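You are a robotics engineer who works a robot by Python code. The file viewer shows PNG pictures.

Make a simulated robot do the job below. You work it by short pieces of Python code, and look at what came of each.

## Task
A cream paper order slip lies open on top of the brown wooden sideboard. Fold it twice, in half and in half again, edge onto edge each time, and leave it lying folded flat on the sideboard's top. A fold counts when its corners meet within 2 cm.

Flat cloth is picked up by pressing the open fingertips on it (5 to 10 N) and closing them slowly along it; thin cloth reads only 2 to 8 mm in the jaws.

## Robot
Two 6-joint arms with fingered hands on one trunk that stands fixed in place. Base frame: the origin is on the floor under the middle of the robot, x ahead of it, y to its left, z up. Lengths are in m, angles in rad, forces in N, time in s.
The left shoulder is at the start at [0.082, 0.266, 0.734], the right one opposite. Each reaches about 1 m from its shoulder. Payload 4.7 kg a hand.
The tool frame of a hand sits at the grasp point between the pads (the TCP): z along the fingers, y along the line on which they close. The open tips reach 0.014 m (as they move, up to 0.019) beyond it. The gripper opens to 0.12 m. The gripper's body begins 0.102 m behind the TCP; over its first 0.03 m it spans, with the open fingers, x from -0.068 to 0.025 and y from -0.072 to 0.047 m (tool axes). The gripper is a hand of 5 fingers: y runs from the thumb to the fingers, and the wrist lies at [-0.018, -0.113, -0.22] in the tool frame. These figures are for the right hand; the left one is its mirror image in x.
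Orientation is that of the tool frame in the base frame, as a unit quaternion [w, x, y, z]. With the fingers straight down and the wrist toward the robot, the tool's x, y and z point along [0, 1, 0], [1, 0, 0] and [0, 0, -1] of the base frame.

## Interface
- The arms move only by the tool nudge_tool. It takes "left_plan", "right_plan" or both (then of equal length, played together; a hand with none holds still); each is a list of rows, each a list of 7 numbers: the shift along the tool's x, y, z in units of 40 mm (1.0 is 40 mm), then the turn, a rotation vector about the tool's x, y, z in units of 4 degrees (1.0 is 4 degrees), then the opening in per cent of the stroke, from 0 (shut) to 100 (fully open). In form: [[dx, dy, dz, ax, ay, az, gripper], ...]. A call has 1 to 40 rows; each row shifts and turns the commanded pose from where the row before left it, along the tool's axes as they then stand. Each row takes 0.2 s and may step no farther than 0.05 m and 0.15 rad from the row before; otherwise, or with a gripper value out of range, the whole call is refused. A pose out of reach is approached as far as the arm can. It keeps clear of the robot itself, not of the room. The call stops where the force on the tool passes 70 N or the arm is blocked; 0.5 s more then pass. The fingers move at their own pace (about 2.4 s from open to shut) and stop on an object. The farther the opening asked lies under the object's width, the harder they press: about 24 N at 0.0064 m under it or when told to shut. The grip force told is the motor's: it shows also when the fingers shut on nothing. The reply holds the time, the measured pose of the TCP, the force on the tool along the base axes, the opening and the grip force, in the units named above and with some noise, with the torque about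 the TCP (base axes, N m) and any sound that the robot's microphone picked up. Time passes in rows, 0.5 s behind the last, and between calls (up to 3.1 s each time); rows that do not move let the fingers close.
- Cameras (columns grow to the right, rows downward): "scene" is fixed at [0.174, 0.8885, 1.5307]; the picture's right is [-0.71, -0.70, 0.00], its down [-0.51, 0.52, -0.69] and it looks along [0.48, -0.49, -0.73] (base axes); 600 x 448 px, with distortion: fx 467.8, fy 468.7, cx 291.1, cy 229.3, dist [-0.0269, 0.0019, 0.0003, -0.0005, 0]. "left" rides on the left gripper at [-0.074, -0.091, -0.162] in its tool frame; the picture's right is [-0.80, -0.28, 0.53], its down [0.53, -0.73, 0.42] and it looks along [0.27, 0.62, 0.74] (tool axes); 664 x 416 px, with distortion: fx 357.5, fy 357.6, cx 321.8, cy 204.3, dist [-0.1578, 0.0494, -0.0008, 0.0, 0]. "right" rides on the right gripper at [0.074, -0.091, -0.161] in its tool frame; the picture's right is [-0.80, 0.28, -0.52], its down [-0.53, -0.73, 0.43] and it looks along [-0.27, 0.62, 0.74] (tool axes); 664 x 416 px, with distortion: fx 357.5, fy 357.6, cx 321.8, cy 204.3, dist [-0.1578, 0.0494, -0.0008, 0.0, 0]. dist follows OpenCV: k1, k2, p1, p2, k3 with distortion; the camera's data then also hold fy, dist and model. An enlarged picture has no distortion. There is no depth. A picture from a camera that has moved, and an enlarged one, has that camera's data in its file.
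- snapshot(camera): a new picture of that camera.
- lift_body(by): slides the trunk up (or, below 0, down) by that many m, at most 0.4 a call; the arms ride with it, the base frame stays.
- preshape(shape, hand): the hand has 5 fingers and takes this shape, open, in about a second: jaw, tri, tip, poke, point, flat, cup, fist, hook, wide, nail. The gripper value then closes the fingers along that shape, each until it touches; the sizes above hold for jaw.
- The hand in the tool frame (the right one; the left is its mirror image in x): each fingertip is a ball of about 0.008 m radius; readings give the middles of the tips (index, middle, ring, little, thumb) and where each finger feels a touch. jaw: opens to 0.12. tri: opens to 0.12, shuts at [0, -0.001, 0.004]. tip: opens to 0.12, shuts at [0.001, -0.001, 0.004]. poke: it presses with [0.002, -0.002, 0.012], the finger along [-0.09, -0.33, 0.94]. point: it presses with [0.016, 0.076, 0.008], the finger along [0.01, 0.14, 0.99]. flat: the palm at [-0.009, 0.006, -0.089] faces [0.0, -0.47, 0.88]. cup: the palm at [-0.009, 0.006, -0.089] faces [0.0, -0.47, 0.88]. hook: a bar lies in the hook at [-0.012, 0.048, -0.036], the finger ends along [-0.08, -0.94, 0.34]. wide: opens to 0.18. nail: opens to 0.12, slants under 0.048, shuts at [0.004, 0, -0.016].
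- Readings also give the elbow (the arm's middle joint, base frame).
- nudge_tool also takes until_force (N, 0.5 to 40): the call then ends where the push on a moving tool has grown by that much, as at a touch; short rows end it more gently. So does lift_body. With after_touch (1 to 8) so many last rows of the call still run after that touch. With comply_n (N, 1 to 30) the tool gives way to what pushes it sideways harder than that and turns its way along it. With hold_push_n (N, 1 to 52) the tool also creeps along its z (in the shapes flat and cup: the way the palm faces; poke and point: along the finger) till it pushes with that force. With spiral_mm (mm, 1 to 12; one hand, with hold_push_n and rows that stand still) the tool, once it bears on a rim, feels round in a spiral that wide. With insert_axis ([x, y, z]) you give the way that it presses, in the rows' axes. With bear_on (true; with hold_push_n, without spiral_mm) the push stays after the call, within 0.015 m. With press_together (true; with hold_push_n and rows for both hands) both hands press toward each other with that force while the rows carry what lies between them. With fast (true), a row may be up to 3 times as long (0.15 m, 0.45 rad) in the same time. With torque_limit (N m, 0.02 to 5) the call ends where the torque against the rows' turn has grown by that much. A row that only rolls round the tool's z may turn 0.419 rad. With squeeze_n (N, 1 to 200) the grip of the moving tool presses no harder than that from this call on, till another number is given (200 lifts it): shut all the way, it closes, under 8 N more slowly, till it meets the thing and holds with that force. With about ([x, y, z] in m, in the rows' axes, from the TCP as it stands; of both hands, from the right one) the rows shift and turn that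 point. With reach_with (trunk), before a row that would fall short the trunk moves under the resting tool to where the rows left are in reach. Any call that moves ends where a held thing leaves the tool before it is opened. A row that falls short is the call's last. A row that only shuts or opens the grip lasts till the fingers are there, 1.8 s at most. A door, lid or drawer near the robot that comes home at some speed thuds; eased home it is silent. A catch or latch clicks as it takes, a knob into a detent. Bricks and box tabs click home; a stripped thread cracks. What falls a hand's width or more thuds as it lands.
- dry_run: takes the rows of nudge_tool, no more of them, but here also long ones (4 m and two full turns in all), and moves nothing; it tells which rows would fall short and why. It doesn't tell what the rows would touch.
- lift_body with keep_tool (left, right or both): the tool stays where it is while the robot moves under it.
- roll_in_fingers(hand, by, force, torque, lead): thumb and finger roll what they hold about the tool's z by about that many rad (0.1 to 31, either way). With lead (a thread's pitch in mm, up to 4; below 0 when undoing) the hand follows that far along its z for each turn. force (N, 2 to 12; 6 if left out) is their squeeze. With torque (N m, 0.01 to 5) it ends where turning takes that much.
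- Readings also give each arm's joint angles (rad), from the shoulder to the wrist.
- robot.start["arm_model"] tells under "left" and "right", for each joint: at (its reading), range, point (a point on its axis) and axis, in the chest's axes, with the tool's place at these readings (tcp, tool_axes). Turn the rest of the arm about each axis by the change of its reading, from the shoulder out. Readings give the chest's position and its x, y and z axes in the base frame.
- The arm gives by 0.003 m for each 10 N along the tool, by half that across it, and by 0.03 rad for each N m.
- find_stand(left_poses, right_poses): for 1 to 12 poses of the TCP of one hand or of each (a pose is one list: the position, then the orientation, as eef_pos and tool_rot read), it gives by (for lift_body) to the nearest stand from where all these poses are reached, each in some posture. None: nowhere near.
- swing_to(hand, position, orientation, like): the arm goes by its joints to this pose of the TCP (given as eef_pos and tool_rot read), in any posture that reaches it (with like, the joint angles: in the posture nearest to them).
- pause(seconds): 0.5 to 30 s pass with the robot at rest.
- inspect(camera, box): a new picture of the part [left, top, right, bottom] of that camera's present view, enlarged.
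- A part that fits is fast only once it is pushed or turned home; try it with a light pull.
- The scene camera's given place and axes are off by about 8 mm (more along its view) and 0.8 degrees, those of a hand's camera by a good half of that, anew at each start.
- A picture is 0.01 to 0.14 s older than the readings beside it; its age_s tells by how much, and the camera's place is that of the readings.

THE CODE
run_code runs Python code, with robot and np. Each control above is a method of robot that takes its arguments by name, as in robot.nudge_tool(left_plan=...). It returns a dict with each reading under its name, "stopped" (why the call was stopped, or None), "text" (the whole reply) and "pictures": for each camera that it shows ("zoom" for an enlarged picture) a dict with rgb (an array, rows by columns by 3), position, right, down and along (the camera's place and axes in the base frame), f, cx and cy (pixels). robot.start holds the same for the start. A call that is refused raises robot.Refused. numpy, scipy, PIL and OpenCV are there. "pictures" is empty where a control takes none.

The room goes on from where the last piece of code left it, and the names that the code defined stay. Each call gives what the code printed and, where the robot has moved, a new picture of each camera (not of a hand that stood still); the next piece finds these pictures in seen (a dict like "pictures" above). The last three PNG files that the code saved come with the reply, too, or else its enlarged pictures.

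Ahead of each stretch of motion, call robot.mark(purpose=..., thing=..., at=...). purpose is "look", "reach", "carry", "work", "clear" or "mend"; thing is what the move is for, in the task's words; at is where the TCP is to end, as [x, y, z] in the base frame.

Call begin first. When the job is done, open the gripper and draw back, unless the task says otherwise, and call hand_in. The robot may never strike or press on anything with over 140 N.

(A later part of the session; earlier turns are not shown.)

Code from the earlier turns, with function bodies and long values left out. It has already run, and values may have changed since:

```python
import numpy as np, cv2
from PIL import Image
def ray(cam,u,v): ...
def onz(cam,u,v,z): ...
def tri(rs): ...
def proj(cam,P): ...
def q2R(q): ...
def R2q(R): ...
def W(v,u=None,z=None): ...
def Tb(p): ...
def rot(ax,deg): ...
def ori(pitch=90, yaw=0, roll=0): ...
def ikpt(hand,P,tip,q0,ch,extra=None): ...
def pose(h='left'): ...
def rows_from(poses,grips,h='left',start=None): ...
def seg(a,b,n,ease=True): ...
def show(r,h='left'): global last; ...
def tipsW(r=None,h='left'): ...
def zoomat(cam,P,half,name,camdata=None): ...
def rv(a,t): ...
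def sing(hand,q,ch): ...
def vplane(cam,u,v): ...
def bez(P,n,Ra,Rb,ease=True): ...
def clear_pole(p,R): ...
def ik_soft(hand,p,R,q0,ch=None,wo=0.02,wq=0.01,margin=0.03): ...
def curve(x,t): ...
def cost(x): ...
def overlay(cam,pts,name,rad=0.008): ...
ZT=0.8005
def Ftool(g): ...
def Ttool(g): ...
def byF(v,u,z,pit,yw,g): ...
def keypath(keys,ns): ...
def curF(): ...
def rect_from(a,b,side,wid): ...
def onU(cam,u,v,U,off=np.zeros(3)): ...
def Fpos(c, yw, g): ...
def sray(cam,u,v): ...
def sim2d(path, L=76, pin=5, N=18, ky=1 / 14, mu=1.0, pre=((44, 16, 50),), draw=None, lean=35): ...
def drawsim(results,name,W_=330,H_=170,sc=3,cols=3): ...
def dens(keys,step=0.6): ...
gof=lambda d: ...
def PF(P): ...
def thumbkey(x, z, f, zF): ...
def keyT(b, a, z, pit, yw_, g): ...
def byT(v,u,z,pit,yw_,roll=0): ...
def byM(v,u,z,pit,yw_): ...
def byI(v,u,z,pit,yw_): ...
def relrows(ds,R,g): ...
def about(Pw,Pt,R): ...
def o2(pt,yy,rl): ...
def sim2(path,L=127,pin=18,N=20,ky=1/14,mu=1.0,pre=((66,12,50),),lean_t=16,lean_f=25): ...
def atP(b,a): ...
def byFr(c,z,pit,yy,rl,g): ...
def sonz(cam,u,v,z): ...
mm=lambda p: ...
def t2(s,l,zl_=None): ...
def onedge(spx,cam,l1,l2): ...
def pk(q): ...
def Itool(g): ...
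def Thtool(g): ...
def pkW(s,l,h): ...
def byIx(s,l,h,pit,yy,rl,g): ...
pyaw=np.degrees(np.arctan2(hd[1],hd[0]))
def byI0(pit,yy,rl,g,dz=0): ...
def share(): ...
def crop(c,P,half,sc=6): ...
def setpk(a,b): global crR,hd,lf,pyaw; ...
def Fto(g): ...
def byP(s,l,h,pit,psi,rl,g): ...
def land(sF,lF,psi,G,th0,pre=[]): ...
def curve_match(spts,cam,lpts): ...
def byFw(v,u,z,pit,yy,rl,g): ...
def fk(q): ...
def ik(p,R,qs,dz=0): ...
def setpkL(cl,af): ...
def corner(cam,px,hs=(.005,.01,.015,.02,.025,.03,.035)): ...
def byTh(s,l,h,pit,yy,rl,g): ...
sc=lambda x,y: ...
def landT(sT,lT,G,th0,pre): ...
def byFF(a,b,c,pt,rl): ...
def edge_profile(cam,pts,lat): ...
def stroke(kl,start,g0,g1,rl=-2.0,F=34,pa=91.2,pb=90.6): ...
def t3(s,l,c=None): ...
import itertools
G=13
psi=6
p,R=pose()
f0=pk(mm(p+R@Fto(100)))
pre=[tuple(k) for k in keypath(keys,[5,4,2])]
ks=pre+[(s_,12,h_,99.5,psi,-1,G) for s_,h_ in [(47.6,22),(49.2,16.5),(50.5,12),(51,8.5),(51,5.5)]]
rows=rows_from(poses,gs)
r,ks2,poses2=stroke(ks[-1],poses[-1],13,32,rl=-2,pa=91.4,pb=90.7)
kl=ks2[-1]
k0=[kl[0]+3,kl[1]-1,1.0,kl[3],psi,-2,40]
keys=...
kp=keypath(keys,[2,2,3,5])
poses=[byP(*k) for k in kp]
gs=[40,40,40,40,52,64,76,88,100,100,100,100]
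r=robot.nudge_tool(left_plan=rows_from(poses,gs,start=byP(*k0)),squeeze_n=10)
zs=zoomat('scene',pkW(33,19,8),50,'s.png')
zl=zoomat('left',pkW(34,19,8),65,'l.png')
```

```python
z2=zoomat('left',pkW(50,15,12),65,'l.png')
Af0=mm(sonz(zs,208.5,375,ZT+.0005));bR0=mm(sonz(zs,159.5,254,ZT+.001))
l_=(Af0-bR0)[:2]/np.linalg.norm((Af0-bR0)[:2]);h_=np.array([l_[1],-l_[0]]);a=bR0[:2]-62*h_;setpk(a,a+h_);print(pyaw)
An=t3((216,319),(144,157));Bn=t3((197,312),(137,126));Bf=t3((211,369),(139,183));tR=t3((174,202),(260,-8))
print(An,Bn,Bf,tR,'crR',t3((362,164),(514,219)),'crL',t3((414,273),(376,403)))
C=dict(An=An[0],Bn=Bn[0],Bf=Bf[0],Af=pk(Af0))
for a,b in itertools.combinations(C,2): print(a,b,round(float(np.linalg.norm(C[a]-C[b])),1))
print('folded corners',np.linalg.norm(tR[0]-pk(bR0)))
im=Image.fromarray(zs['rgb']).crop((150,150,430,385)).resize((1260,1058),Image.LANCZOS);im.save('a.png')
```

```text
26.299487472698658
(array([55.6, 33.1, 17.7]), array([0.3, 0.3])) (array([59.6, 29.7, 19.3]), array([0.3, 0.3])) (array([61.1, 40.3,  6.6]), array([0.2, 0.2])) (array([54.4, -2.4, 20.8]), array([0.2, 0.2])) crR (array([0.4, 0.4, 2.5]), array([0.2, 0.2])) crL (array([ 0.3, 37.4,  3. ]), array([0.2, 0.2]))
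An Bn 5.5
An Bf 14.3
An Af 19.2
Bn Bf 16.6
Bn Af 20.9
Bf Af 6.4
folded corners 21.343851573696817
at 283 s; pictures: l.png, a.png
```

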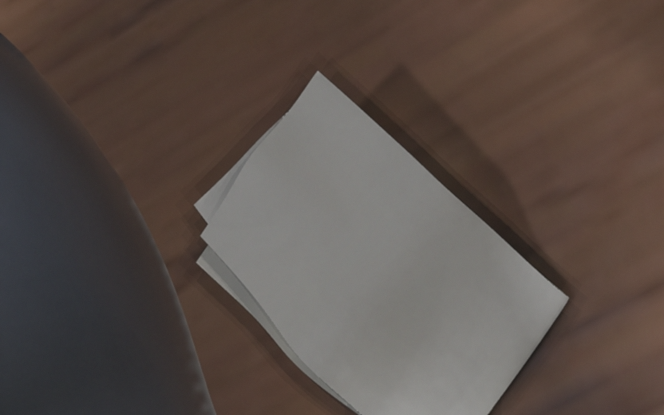

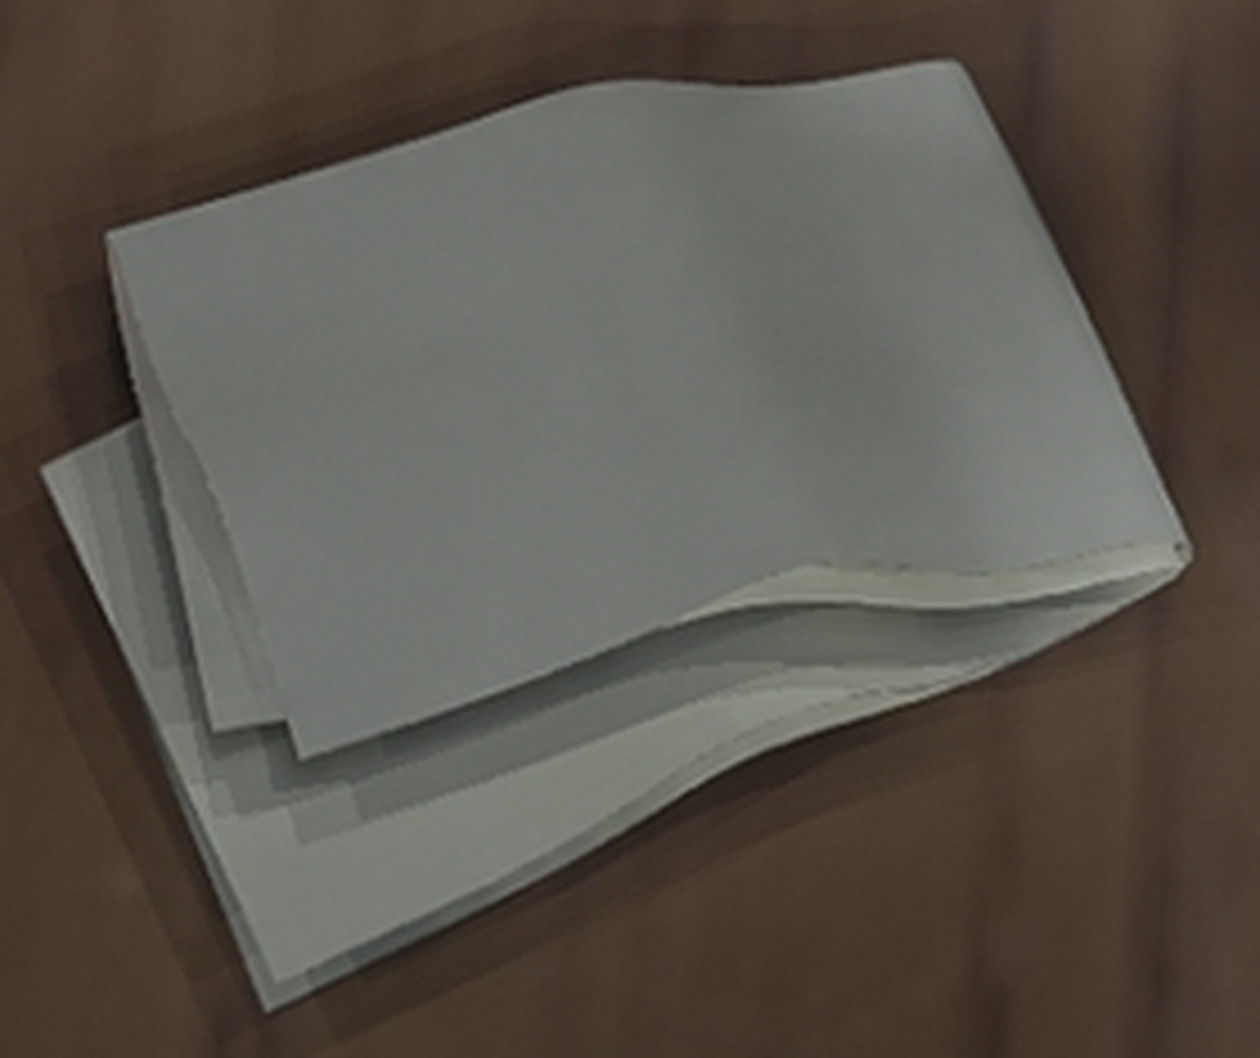

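```python
sc=lambda x,y:(150+x/4.5,150+y/4.5)
Rl=[(516,221),(480,191),(440,158),(400,124),(360,88),(320,50),(260,-8)]
for x in curve_match([sc(*p) for p in [(960,63),(930,61),(860,72),(790,86),(720,86),(640,80),(570,92),(450,130),(280,180),(110,233)]],zl,Rl): print('R',x)
Ll=[(144,157),(170,186),(195,218),(215,248),(240,277),(275,311),(312,342),(345,376),(374,403)]
for x in curve_match([sc(*p) for p in [(1165,540),(1120,545),(1060,560),(980,574),(900,566),(815,566),(740,592),(600,648),(450,705),(302,757)]],zl,Ll): print('L',x)
for p_ in [(1180,578),(1100,622),(980,677),(880,712),(780,748),(680,800),(500,895),(270,1012)]:
    o,d=sray(zs,*sc(*p_));a=pk(mm(o));b=pk(mm(o+d*0.9));t=(38-a[1])/(b[1]-a[1]);print('bottom L',np.round(a+(b-a)*t,1))
```

```text
R [0.3, 0.6, 2.8, np.float64(0.1)]
R [2.2, 0.4, 4.4, np.float64(0.2)]
R [6.7, 0.3, 6.5, np.float64(0.1)]
R [11.4, 0.3, 8.4, np.float64(0.2)]
R [15.8, -0.0, 11.6, np.float64(0.3)]
R [20.6, -0.6, 15.5, np.float64(0.0)]
R [25.1, -0.8, 17.2, np.float64(0.2)]
R [32.8, -1.2, 18.3, np.float64(0.3)]
R [43.6, -1.7, 20.0, np.float64(0.2)]
R [54.4, -2.5, 21.0, np.float64(2.2)]
L [1.9, 37.2, 5.8, np.float64(0.4)]
L [4.6, 36.9, 7.3, np.float64(0.2)]
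L [8.4, 36.7, 8.4, np.float64(0.4)]
L [13.5, 36.4, 10.3, np.float64(0.1)]
L [18.3, 35.9, 14.8, np.float64(0.2)]
L [23.4, 35.2, 18.0, np.float64(0.0)]
L [28.1, 35.0, 18.7, np.float64(0.3)]
L [37.0, 34.2, 18.0, np.float64(0.1)]
L [46.3, 33.5, 17.7, np.float64(0.1)]
L [55.5, 32.9, 18.1, np.float64(2.7)]
bottom L [ 1.4 38.   1.7]
bottom L [ 6.8 38.   0.8]
bottom L [14.9 38.   0.6]
bottom L [21.4 38.   2. ]
bottom L [27.9 38.   3.1]
bottom L [34.5 38.   2.3]
bottom L [46.5 38.   0.5]
bottom L [61.5 38.  -1.1]
at 283 s; pictures: none, as the robot has not moved
```

```python
G=17;psi=-5
p,R=pose();f0=pk(mm(p+R@Fto(100)));print(f0)
keys=[[f0[0],f0[1],f0[2],95,2-pyaw,0,100],[45,4,60,97,-12,-0.5,45],[43.5,13.3,40,99,psi-0.5,-1,18],[44,13.8,31,99.5,psi,-1,G]]
pre=[tuple(k) for k in keypath(keys,[5,4,2])]
ks=pre+[(s_,13.8,h_,99.5,psi,-1,G) for s_,h_ in [(45.5,25),(47.3,19),(49,13),(49.7,8.5),(49.7,5.5)]]
poses=[byP(*k) for k in ks]
gs=[88,76,64,52,40,28,18]+[G]*(len(ks)-7)
robot.mark(purpose='mend',thing='order slip (pin it and stroke the middle of the second fold)',at=[float(x) for x in poses[-1][0]])
r=robot.nudge_tool(left_plan=rows_from(poses,gs))
show(r);print([pk(mm(x)).tolist() for x in tipsW()]);share()
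zs=zoomat('scene',pkW(30,19,3),50,'s.png');zl=zoomat('left',pkW(28,15,3),100,'l.png')
```

```text
[ 41.9 -29.8  86.5]
t 286.9 stop None | tcp [0.0955 0.2361 0.8167] z [-0.1469 -0.0706 -0.9866] y [ 0.9201  0.3564 -0.1625]
  F [ 1.6312 -0.4788  5.    ] M [ 0.0077 -0.0636  0.01  ] gap 0.0205 grip 0.0 q [0.035, 1.107, 0.0, 1.709, 0.656, -1.508, 1.278]
  tips [[-0.0073, 0.0179, 0.0038], [0.013, 0.0191, 0.0044], [0.0329, 0.0198, -0.0004], [0.0501, 0.0223, -0.0137], [-0.0003, -0.0198, 0.0039]]
  > left joints allow a turn about the tool's z of: [2.618, -0.698]
[[51.6, 3.3, 9.6], [54.3, 23.3, 8.6], [57.6, 43.1, 13.0], [63.7, 59.9, 25.5], [15.0, 13.5, 15.6]]
loads index, middle, thumb [2.6 1.3 1.1]
at 287 s; pictures: scene, left, s.png, l.png
```

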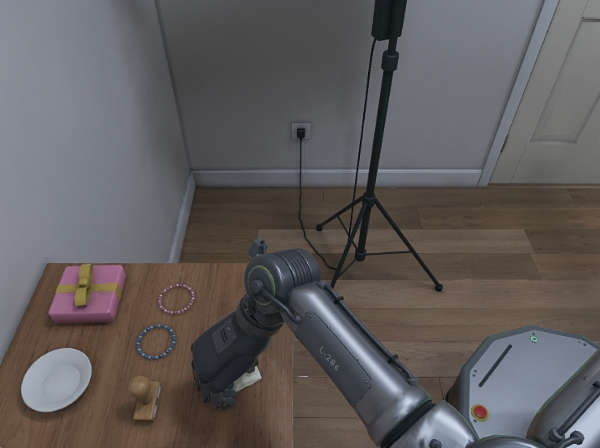

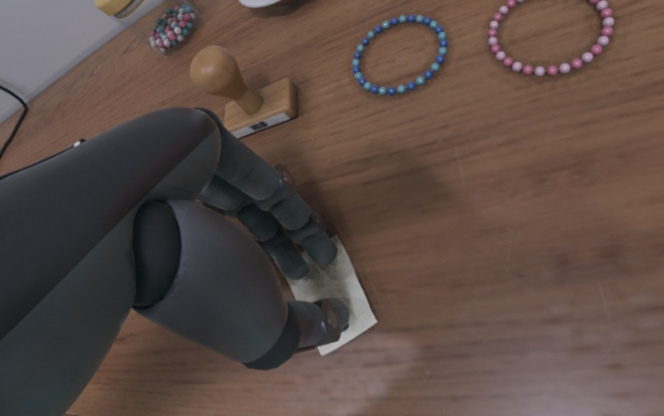

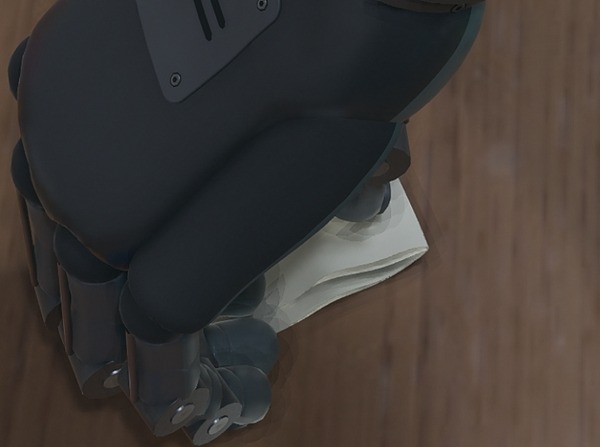

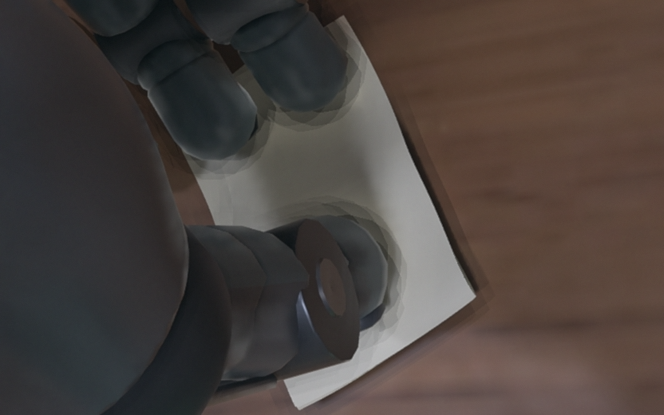

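```python
print('crL',t3((428,249),(298,409)))
r,ks2,poses2=stroke(ks[-1],poses[-1],17,33,rl=-2)
show(r);print([pk(mm(x)).tolist() for x in tipsW()]);share()
zl=zoomat('left',pkW(25,15,3),100,'l0.png')
kl=ks2[-1]
k0=[kl[0]+3,kl[1]-1,1.0,kl[3],psi,-2,38]
keys=[k0,[k0[0],k0[1],12,91.5,psi,-2,38],[k0[0]-2,k0[1],34,92.5,psi,-1,38],[50,-2,68,94,psi-8,0,70],[48,-28,95,95,-pyaw+2,0,100]]
kp=keypath(keys,[2,2,3,5])
poses=[byP(*k) for k in kp]
robot.mark(purpose='clear',thing='order slip (let go and draw the hand clear)',at=[float(x) for x in poses[-1][0]])
gs=[38,38,38,38,50,62,74,86,98,100,100,100]
gs=[38,38,38,38,50,62,74,86,100,100,100,100]
r=robot.nudge_tool(left_plan=rows_from(poses,gs,start=byP(*k0)),squeeze_n=10)
show(r)
zs=zoomat('scene',pkW(33,19,8),50,'s.png');zl=zoomat('left',pkW(37,17,10),70,'l.png')
```

```text
crL (array([ 1.1, 37.6,  4.2]), array([0.5, 0.5]))
t 289.5 stop None | tcp [0.0834 0.2287 0.8146] z [ 0.0226 -0.0306 -0.9993] y [0.9323 0.3617 0.01  ]
  F [-0.1848  4.3824 35.2   ] M [ 0.1085 -0.2464  0.15  ] gap 0.0471 grip 1.4 q [-0.021, 1.038, 0.0, 1.836, 0.419, -1.511, 1.365]
  tips [[-0.0073, 0.0328, 0.005], [0.0131, 0.0319, 0.0034], [0.0327, 0.0277, -0.0005], [0.0515, 0.0316, -0.0143], [-0.0007, -0.0342, 0.0037]]
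  > left_touch: [-, -, -, -, [-0.0057, -0.0369, 0.0141]]
  > left joints allow a turn about the tool's z of: [2.967, -0.698]
[[53.1, 0.4, 9.7], [54.0, 20.8, 10.5], [51.5, 40.9, 13.7], [57.0, 59.7, 26.8], [-13.1, 12.9, 10.1]]
loads index, middle, thumb [15.1  6.7 13.4]
t 292.8 stop None | tcp [0.0568 0.2018 0.8959] z [-0.085  -0.0002 -0.9964] y [ 0.9959  0.032  -0.085 ]
  F [ 0.3584 -0.4915  0.9   ] M [-0.0003  0.0283 -0.01  ] gap 0.116 grip 0.1 q [-0.021, 1.285, 0.0, 1.967, 0.775, -1.449, 1.192]
  tips [[-0.0071, 0.0681, 0.0041], [0.0128, 0.0683, 0.004], [0.0327, 0.0693, 0.001], [0.0512, 0.0641, -0.021], [0.0006, -0.0694, 0.0022]]
  > left joints allow a turn about the tool's z of: [2.443, -0.524]
at 293 s; pictures: scene, left, l0.png, s.png, l.png
```

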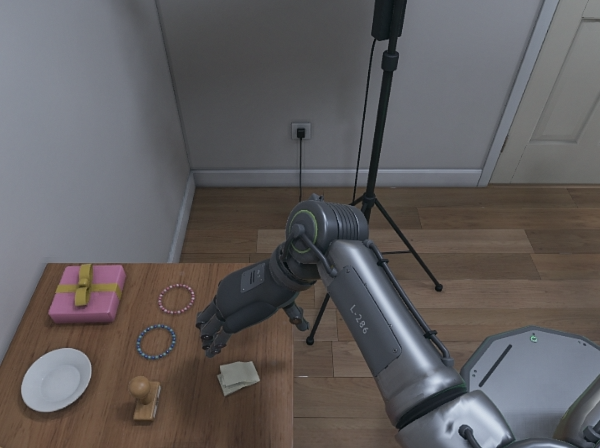

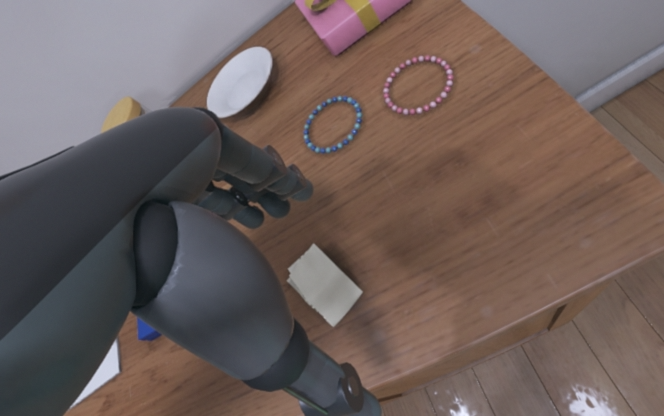

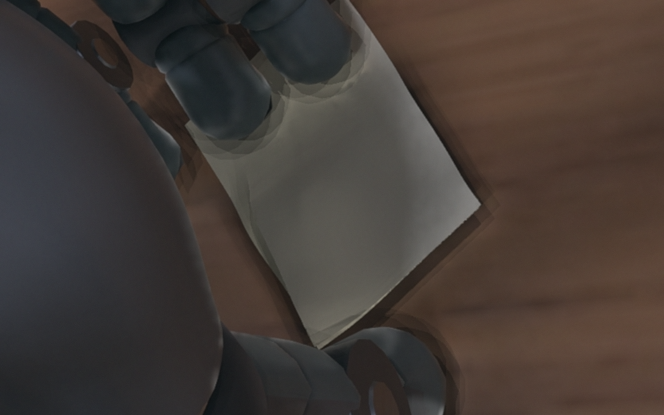

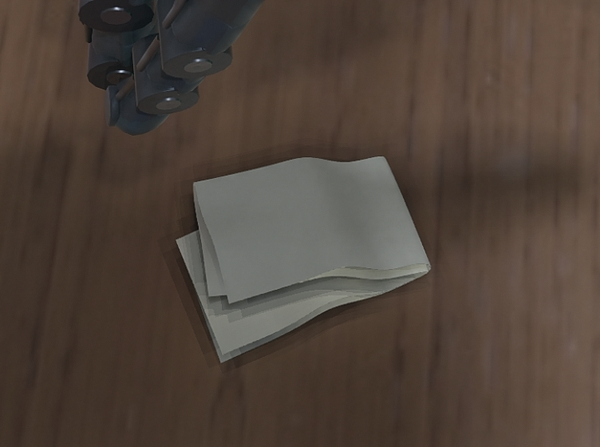

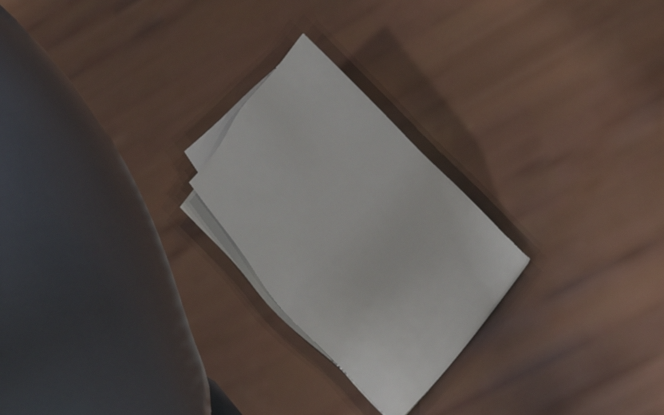

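```python
def frame_from_scene(af_px,br_px):
    Af0=mm(sonz(zs,*af_px,ZT+.0005));bR0=mm(sonz(zs,*br_px,ZT+.001))
    l_=(Af0-bR0)[:2]/np.linalg.norm((Af0-bR0)[:2]);h_=np.array([l_[1],-l_[0]]);a=bR0[:2]-62*h_;setpk(a,a+h_);print('yaw',round(pyaw,1),'corner',np.round(a,1))
    return pk(Af0),pk(bR0)
def report(af,br,an,bn,bf,tr):
    Af,bR=frame_from_scene(af,br)
    C=dict(An=t3(*an)[0],Bn=t3(*bn)[0],Bf=t3(*bf)[0],Af=Af);tR=t3(*tr)[0];print(C,'topR',tR)
    print({a+b:round(float(np.linalg.norm(C[a]-C[b])),1) for a,b in itertools.combinations(C,2)},'folded corners',round(float(np.linalg.norm(tR-bR)),1))
report((221,363),(176,240),((229,303),(189,182)),((208,296),(184,151)),((222,354),(180,207)),((193,183),(303,33)))
print('crR',t3((384,157),(530,259)))
for x in curve_match([(383,157),(370,158),(355,161),(340,161),(322,158),(305,157),(280,163),(240,172),(194,183)],zl,[(532,261),(495,226),(460,190),(420,152),(380,111),(340,70),(303,33)]): print('R',x)
im=Image.fromarray(zs['rgb']).crop((165,140,445,375)).resize((1260,1058),Image.LANCZOS);im.save('a.png')
```

```text
yaw 24.8 corner [ 72.2 212.5]
{'An': array([55.6, 31.7, 18. ]), 'Bn': array([60.1, 28.1, 19.1]), 'Bf': array([61.3, 39.5,  7.3]), 'Af': array([62. , 38.7,  0.5])} topR [53.5 -3.8 21.4]
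{'AnBn': 5.9, 'AnBf': 14.4, 'AnAf': 19.9, 'BnBf': 16.5, 'BnAf': 21.5, 'BfAf': 6.9} folded corners 22.4
crR (array([0.2, 0.8, 2. ]), array([0.3, 0.3]))
R [0.1, 0.6, 1.4, np.float64(0.5)]
R [3.9, 0.3, 3.3, np.float64(0.0)]
R [8.3, 0.1, 4.7, np.float64(0.0)]
R [12.4, -0.5, 7.0, np.float64(0.1)]
R [17.3, -1.3, 11.1, np.float64(0.1)]
R [21.8, -1.8, 14.3, np.float64(0.3)]
R [29.0, -2.2, 15.9, np.float64(0.1)]
R [40.3, -3.0, 18.2, np.float64(0.1)]
R [53.2, -3.9, 20.7, np.float64(0.3)]
at 293 s; pictures: a.png
```

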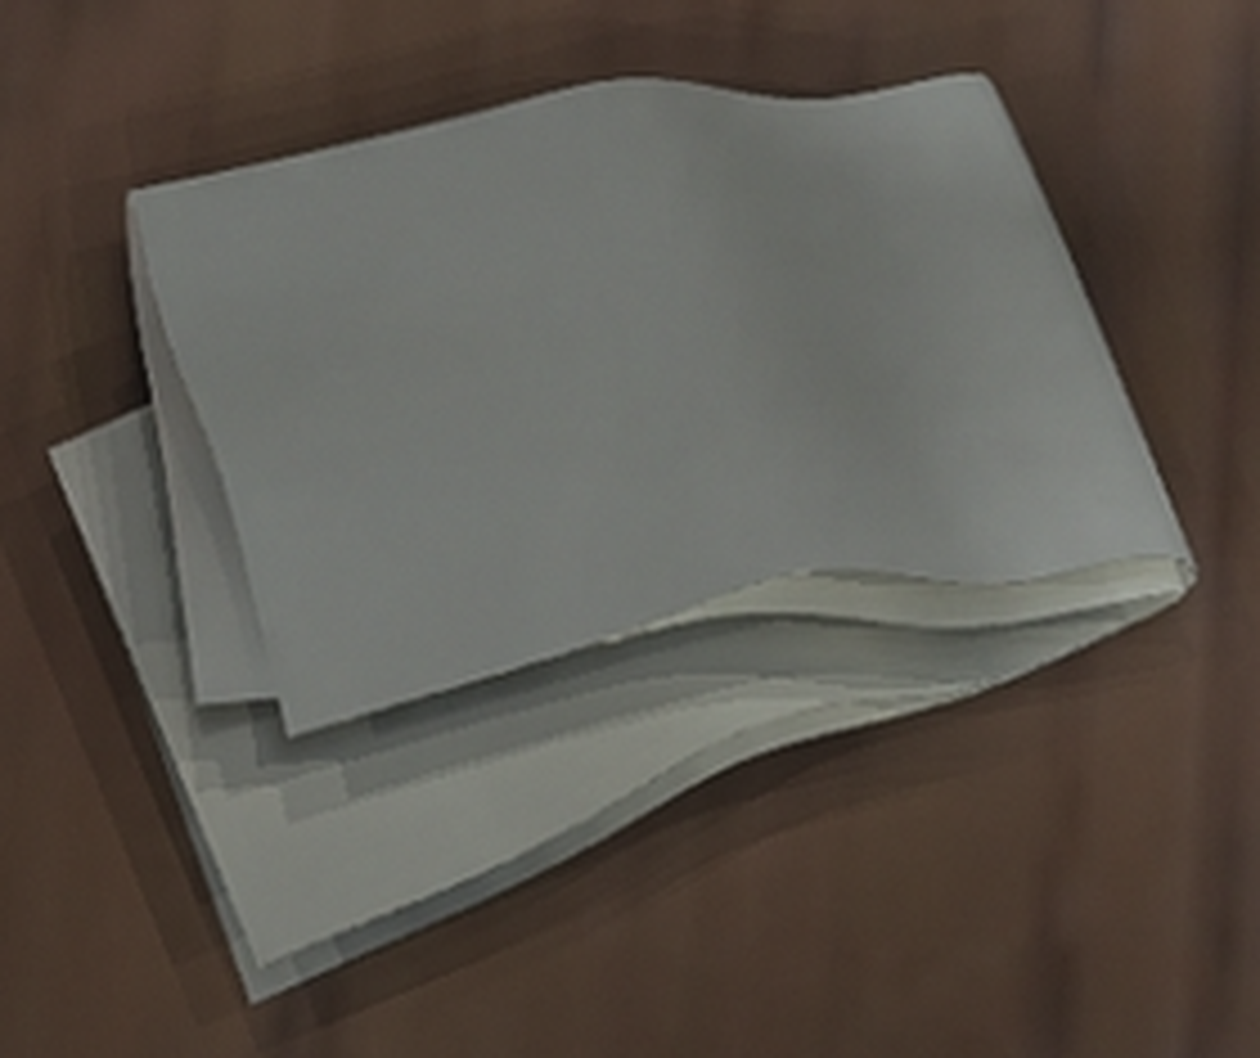

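```python
G=55;psi=-10
p,R=pose();f0=pk(mm(p+R@Fto(100)));print(f0)
keys=[[f0[0],f0[1],f0[2],95,2-pyaw,0,100],[66,0,62,86,-14,0,68],[70,8,38,81,psi,0,G],[70,8.4,24.3,80.3,psi,0,G]]
ks=[tuple(k) for k in keypath(keys,[4,3,3])]
poses=[byP(*k) for k in ks]
print(pk(mm(poses[-1][0]+poses[-1][1]@Thtool(G))))
gs=[88,76,64,G]+[G]*(len(ks)-4)
robot.mark(purpose='mend',thing='order slip (bow the raised top half down)',at=[float(x) for x in poses[-1][0]])
r=robot.nudge_tool(left_plan=rows_from(poses,gs))
show(r);print([pk(mm(x)).tolist() for x in tipsW()])
zs=zoomat('scene',pkW(30,19,8),50,'s.png');zl=zoomat('left',pkW(30,15,8),110,'l.png')
```

```text
[ 44.7 -26.7  84.6]
[-11.8  19.8  11.4]
t 295.1 stop None | tcp [0.0937 0.2349 0.8211] z [ 0.1558  0.0378 -0.9871] y [0.9536 0.255  0.1602]
  F [ 0.2786  0.427  -0.1   ] M [-0.0284  0.0139 -0.03  ] gap 0.0656 grip 0.0 q [-0.072, 1.028, 0.0, 1.902, 0.255, -1.443, 1.312]
  tips [[-0.0065, 0.0415, 0.0048], [0.013, 0.0417, 0.0048], [0.0328, 0.0415, 0.0006], [0.0509, 0.0448, -0.0139], [0.0007, -0.0418, 0.0036]]
  > left joints allow a turn about the tool's z of: [2.967, -0.698]
[[68.9, -2.3, 22.5], [72.4, 16.9, 22.5], [74.9, 36.6, 26.5], [78.9, 54.3, 41.3], [-11.1, 18.9, 10.3]]
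at 295 s; pictures: scene, left, s.png, l.png
```

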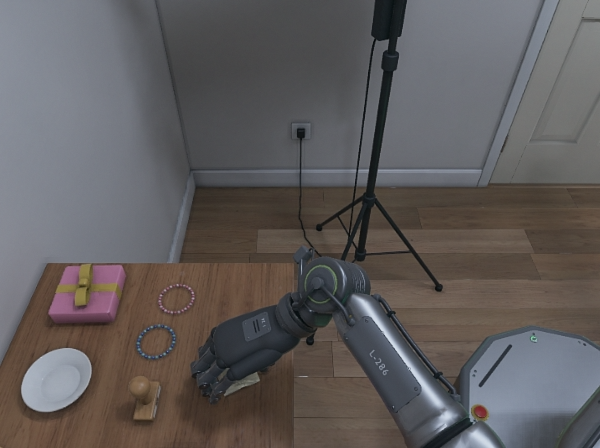

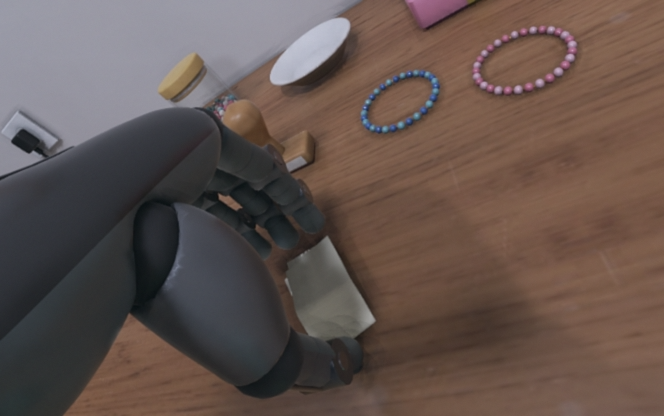

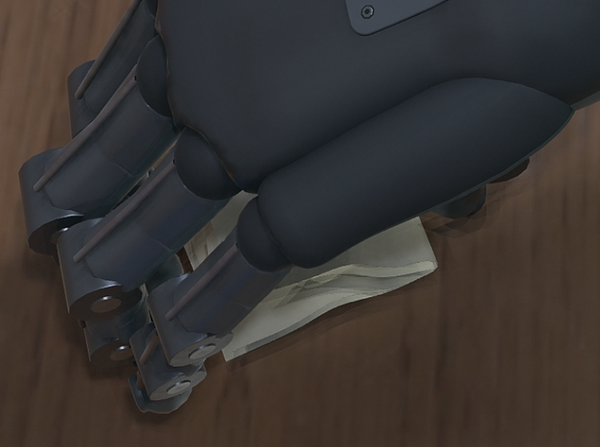

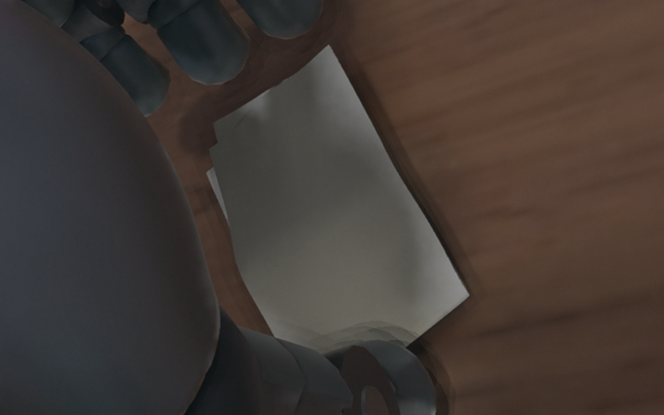

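```python
yy=pyaw+psi
def strut(sT,lT,hF,g,hT=11.3):
    d=17.5+1.2*g;pit=90-np.degrees(np.arcsin((hF-hT+1.2)/d));return byTh(sT,lT,hT,pit,yy,0,g)
seq=[(-9.3,17.5,24.5,52),(-7.3,16.3,25.5,49),(-5.5,15.5,25.5,46),(-5.5,15.5,25,46),(-5.5,15.5,23,44),(-5.5,15.5,20.5,42),(-5.5,15.5,18,39.5),(-5.5,15.5,16,37),(-5.5,15.5,15.5,37),(-5.5,15.5,15.5,37)]
poses2=[strut(*k) for k in seq]
gs=[55,52,49,46,46,43,43,40,37,37]
r=robot.nudge_tool(left_plan=rows_from(poses2,gs),squeeze_n=10)
show(r);print([pk(mm(x)).tolist() for x in tipsW()])
zs=zoomat('scene',pkW(30,19,8),50,'s.png');zl=zoomat('left',pkW(30,15,8),110,'l.png')
```

```text
t 297.7 stop None | tcp [0.0914 0.2318 0.8204] z [ 0.0932  0.0266 -0.9953] y [0.9618 0.2559 0.0969]
  F [-0.4214 -0.287  -0.5   ] M [0.   0.   0.01] gap 0.0443 grip 0.0 q [-0.051, 1.042, 0.0, 1.88, 0.337, -1.463, 1.29]
  tips [[-0.0069, 0.0311, 0.0052], [0.0127, 0.0305, 0.0041], [0.0326, 0.0307, 0.0005], [0.0514, 0.033, -0.0139], [0.0, -0.0307, 0.005]]
  > left joints allow a turn about the tool's z of: [2.967, -0.698]
[[55.3, -2.8, 17.7], [58.0, 16.7, 18.8], [61.3, 36.4, 22.4], [65.3, 54.6, 37.0], [-4.1, 14.7, 11.9]]
at 298 s; pictures: scene, left, s.png, l.png
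```

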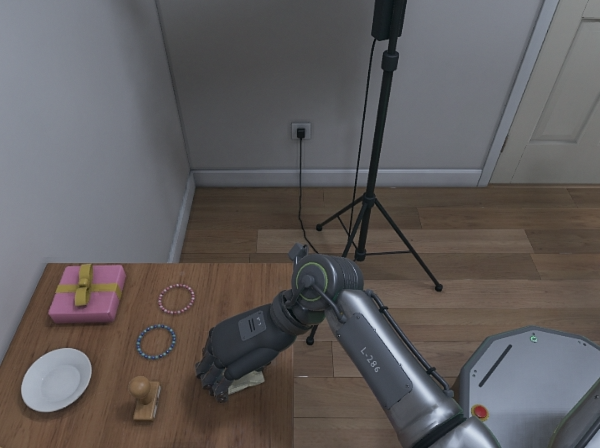

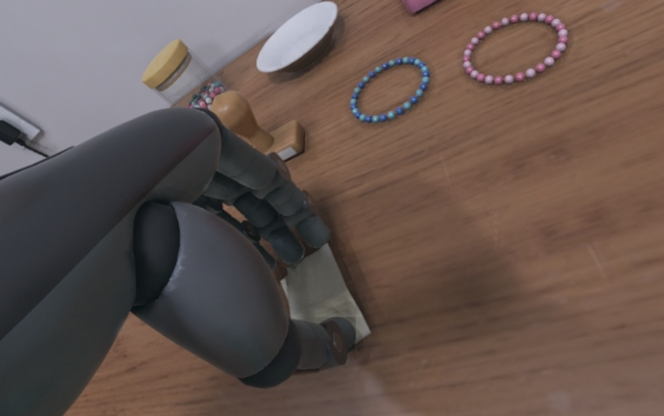

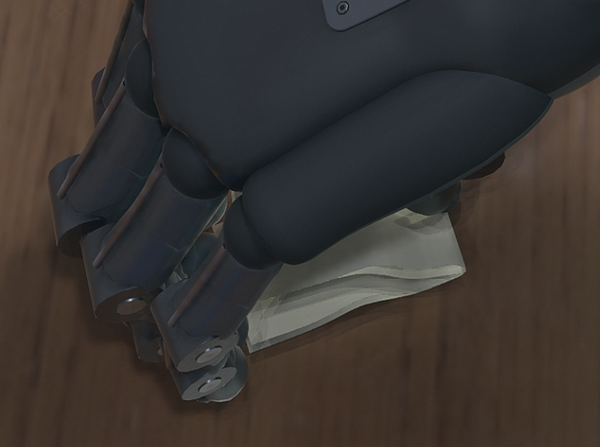

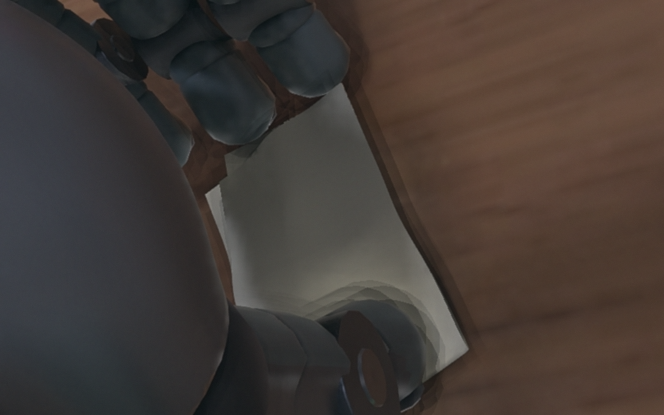

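```python
print('crR',pk(mm(onz(zl,468,349,ZT+.002))),'crL',pk(mm(sonz(zs,466,271,ZT+.002))),'Af',pk(mm(sonz(zs,250,352,ZT+.0005))))
print('topR',corner(zl,(342,84)))
z2=zoomat('left',pkW(48,8,14),56,'l.png')
for tp in tipsW()[[0,1]]: print(np.round(proj(z2,tp),1))
```

```text
crR [-9.5  6.4  2. ] crL [-6.1 42.3  2. ] Af [55.4 38.9  0.5]
topR [[55.4, 1.9, 5.0], [51.0, 0.5, 10.0], [46.5, -0.9, 15.0], [42.0, -2.2, 20.0], [37.6, -3.7, 25.0], [33.1, -5.1, 30.0], [28.7, -6.5, 35.0]]
[368.7  80.8]
[216.7 175.9]
at 298 s; pictures: l.png
```

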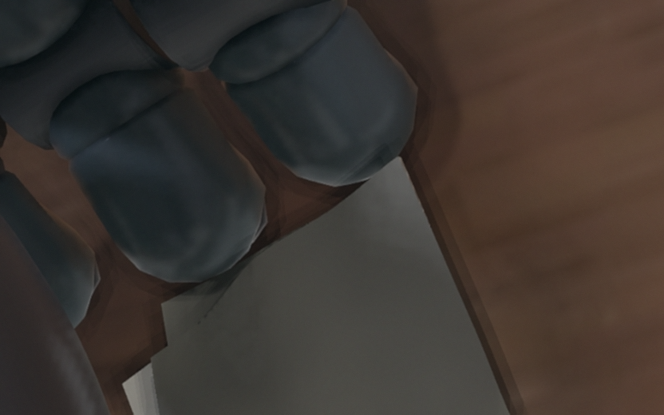

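```python
Fs=(-5.5+61.9*np.cos(np.radians(5))*np.cos(np.radians(10)))
def strutF(sF,hF,g,hT,lF=7.2):
    d=17.5+1.2*g;pit=90-np.degrees(np.arcsin((hF-hT+1.2)/d));return byP(sF,lF,hF,pit,psi,0,g)
pc,Rc=poses2[-1];fc=pk(mm(pc+Rc@Fto(37)));print(fc)
seq=[(fc[0],15.8,37,14.5),(fc[0],16,41,15.5),(fc[0],16,45,15.5),(fc[0],16,48,14.5),(fc[0],16,48,11.5),(fc[0],16,48,9),(fc[0],16,48,8.2)]
poses3=[strutF(*k,lF=fc[1]) for k in seq]
gs=[37,37,41,45,48,48,48]
r=robot.nudge_tool(left_plan=rows_from(poses3,gs,start=poses2[-1]))
show(r);print([pk(mm(x)).tolist() for x in tipsW()])
zs=zoomat('scene',pkW(24,19,8),50,'s.png');zl=zoomat('left',pkW(22,15,8),115,'l.png')
```

```text
[55.9  7.7 15.5]
t 299.6 stop None | tcp [0.0839 0.2299 0.8196] z [ 0.1186  0.0343 -0.9923] y [0.9596 0.2527 0.1235]
  F [-1.2097  0.7659  5.1   ] M [-0.0231  0.1907 -0.03  ] gap 0.0562 grip 0.0 q [-0.066, 1.025, 0.0, 1.913, 0.291, -1.473, 1.302]
  tips [[-0.0072, 0.0365, 0.0055], [0.0124, 0.0373, 0.0053], [0.0321, 0.0377, 0.0011], [0.0506, 0.0398, -0.0141], [0.0012, -0.0384, 0.0027]]
  > left_touch: [-, -, -, -, [-0.0034, -0.0432, 0.0144]]
  > left joints allow a turn about the tool's z of: [2.967, -0.698]
[[53.0, -2.6, 18.1], [57.1, 16.6, 18.5], [60.4, 36.0, 22.8], [63.8, 54.1, 38.2], [-19.1, 18.7, 11.7]]
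at 300 s; pictures: scene, left, s.png, l.png
```

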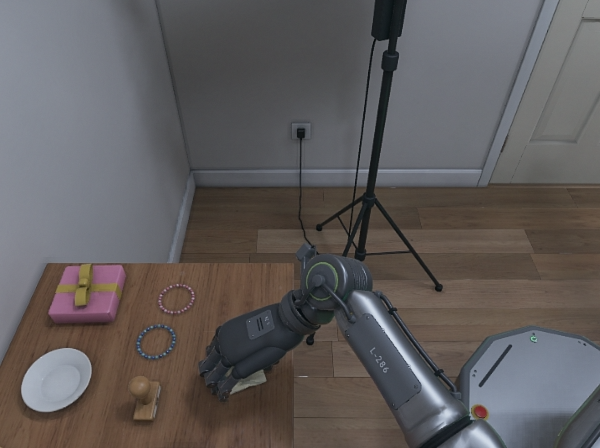

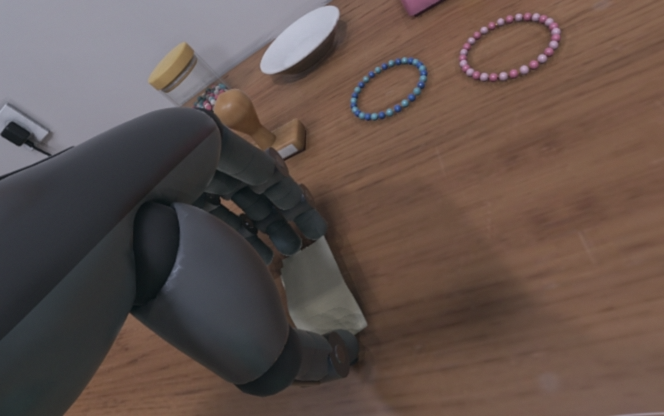

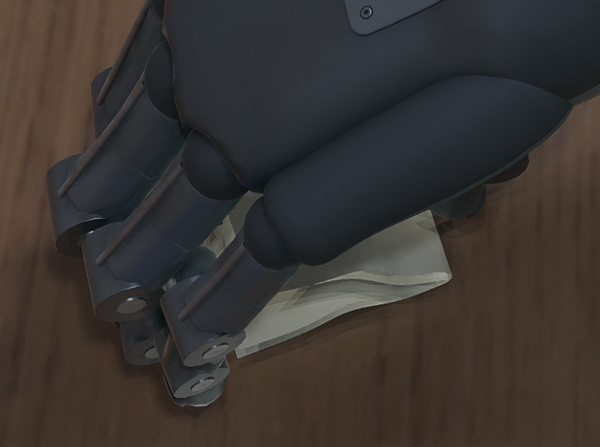

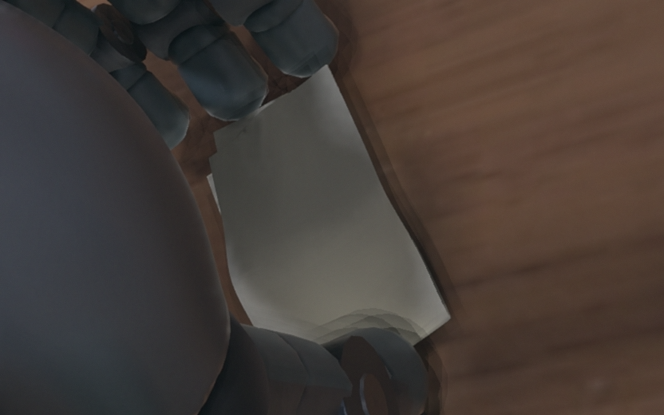

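```python
pc,Rc=poses3[-1];tc=pk(mm(pc+Rc@Thtool(48)));print(tc)
seq=[(16,48),(15.7,46),(15.2,43.5),(14.6,41),(14,38.5),(13.5,37),(13.5,37),(13.5,37)]
poses4=[strut(tc[0],tc[1],h,g,hT=9.8) for h,g in seq]
gs=[48,48,45,42,40,37,37,37]
gs=[48,48,45,42.3,39.6,37,37,37]
r=robot.nudge_tool(left_plan=rows_from(poses4,gs,start=poses3[-1]),squeeze_n=10)
show(r);print([pk(mm(x)).tolist() for x in tipsW()])
zs=zoomat('scene',pkW(20,19,8),50,'s.png');zl=zoomat('left',pkW(18,15,8),115,'l.png')
```

```text
[-18.2  17.7   8.2]
t 301.7 stop None | tcp [0.0786 0.2291 0.8177] z [ 0.0774  0.022  -0.9968] y [0.9631 0.2569 0.0804]
  F [ 0.6441 -0.7715  0.5   ] M [-0.0001  0.0141  0.    ] gap 0.0371 grip 1.0 q [-0.063, 1.037, 0.0, 1.909, 0.34, -1.485, 1.299]
  tips [[-0.007, 0.0269, 0.005], [0.0139, 0.0287, 0.0041], [0.0322, 0.0242, 0.001], [0.052, 0.0258, -0.0141], [-0.0003, -0.0243, 0.0029]]
  > left_mean force: [-0.04, -0.24, -0.19]
  > right_mean force: [-0.26, 0.1, -0.21]
  > left joints allow a turn about the tool's z of: [2.967, -0.698]
[[38.4, 0.9, 14.4], [43.6, 21.2, 15.4], [42.0, 40.0, 18.2], [45.8, 59.5, 33.4], [-10.9, 16.2, 12.4]]
at 302 s; pictures: scene, left, s.png, l.png
```

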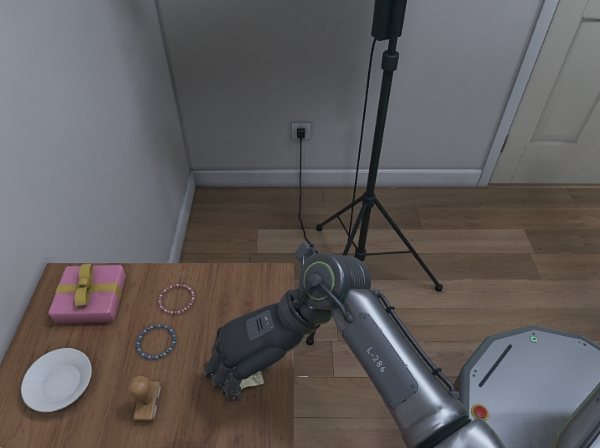

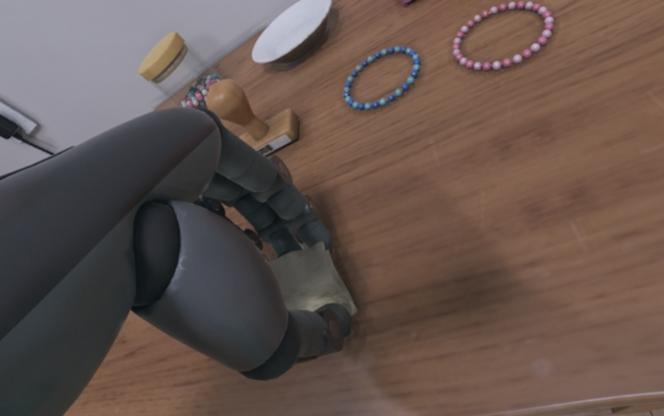

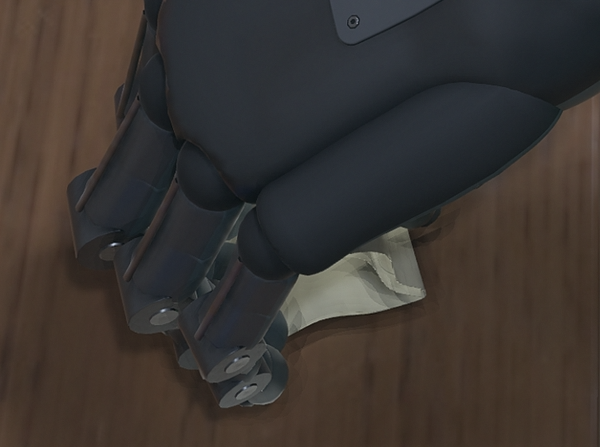

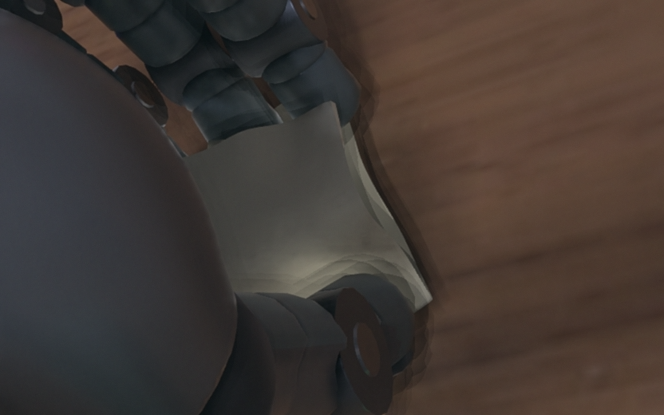

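```python
im=Image.fromarray(zs['rgb']).crop((250,190,460,360)).resize((1260,1020),Image.LANCZOS);im.save('a.png')
z2=zoomat('left',pkW(15,3,14),70,'l.png')
print('crR',pk(mm(onz(zl,432,299,ZT+.003))),'crL',pk(mm(sonz(zs,425,295,ZT+.002))),'botR edge',pk(mm(onz(zl,352,130,ZT+.002))),'bot L edge',pk(mm(sonz(zs,291,334,ZT+.001))))
print('crest',corner(zl,(335,102),(0.02,.025,.03,.035,.04)))
```

```text
crR [-11.1   7.9   3. ] crL [-4.2 44.4  2. ] botR edge [34.2  5.6  2. ] bot L edge [33.4 39.1  1. ]
crest [[27.9, 0.8, 20.0], [23.5, -0.7, 25.0], [19.1, -2.1, 30.0], [14.6, -3.6, 35.0], [10.2, -5.1, 40.0]]
at 302 s; pictures: a.png, l.png
```

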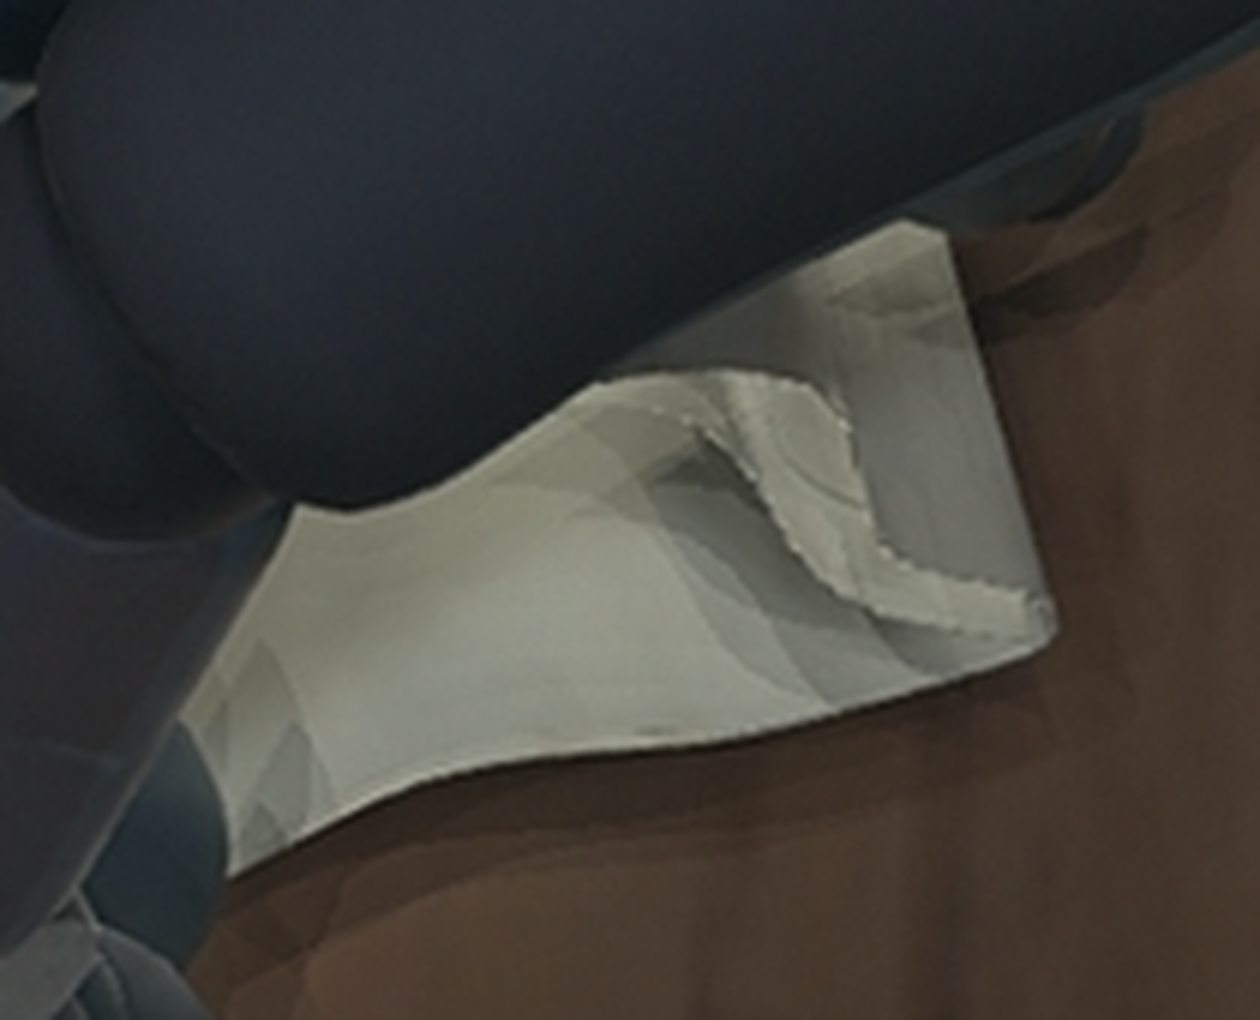

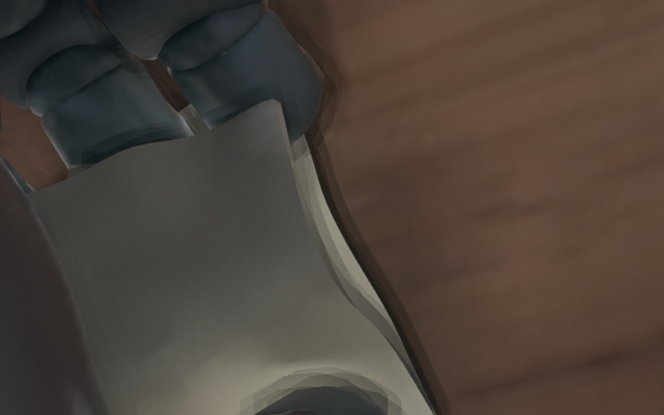

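```python
pc,Rc=poses4[-1];fc=pk(mm(pc+Rc@Fto(37)));print(fc)
k0=[fc[0],fc[1],fc[2],85.5,psi,0,37]
keys=[k0,[fc[0]+8,fc[1]-1,fc[2]+3,86.5,psi,0,46],[fc[0]+15,fc[1]-2,fc[2]+22,88,psi,0,58],[52,-10,70,92,psi-6,0,75],[40,-22,92,95,-pyaw+2,0,90]]
kp=keypath(keys,[3,3,3,4])
poses=[byP(*k) for k in kp]
gs=[40,43,46,50,54,58,64,70,76,82,90,90,90]
robot.mark(purpose='mend',thing='order slip (let the bowed top half go and check it)',at=[float(x) for x in poses[-1][0]])
r=robot.nudge_tool(left_plan=rows_from(poses,gs,start=poses4[-1]))
show(r)
zs=zoomat('scene',pkW(20,22,8),50,'s.png');zl=zoomat('left',pkW(22,20,10),70,'l.png')
```

```text
[43.2  9.9 13.5]
t 304.9 stop None | tcp [0.056  0.2025 0.905 ] z [-0.0832  0.0005 -0.9965] y [ 0.9959  0.0347 -0.0831]
  F [0.4158 0.8527 0.4   ] M [-0.0069 -0.0213 -0.02  ] gap 0.1087 grip 0.1 q [-0.035, 1.321, 0.0, 1.979, 0.801, -1.433, 1.215]
  tips [[-0.0076, 0.0622, 0.0048], [0.0131, 0.0622, 0.0054], [0.0332, 0.0632, -0.0001], [0.0502, 0.06, -0.0199], [0.0001, -0.0635, 0.0038]]
  > left joints allow a turn about the tool's z of: [2.443, -0.524]
at 305 s; pictures: scene, left, s.png, l.png
```

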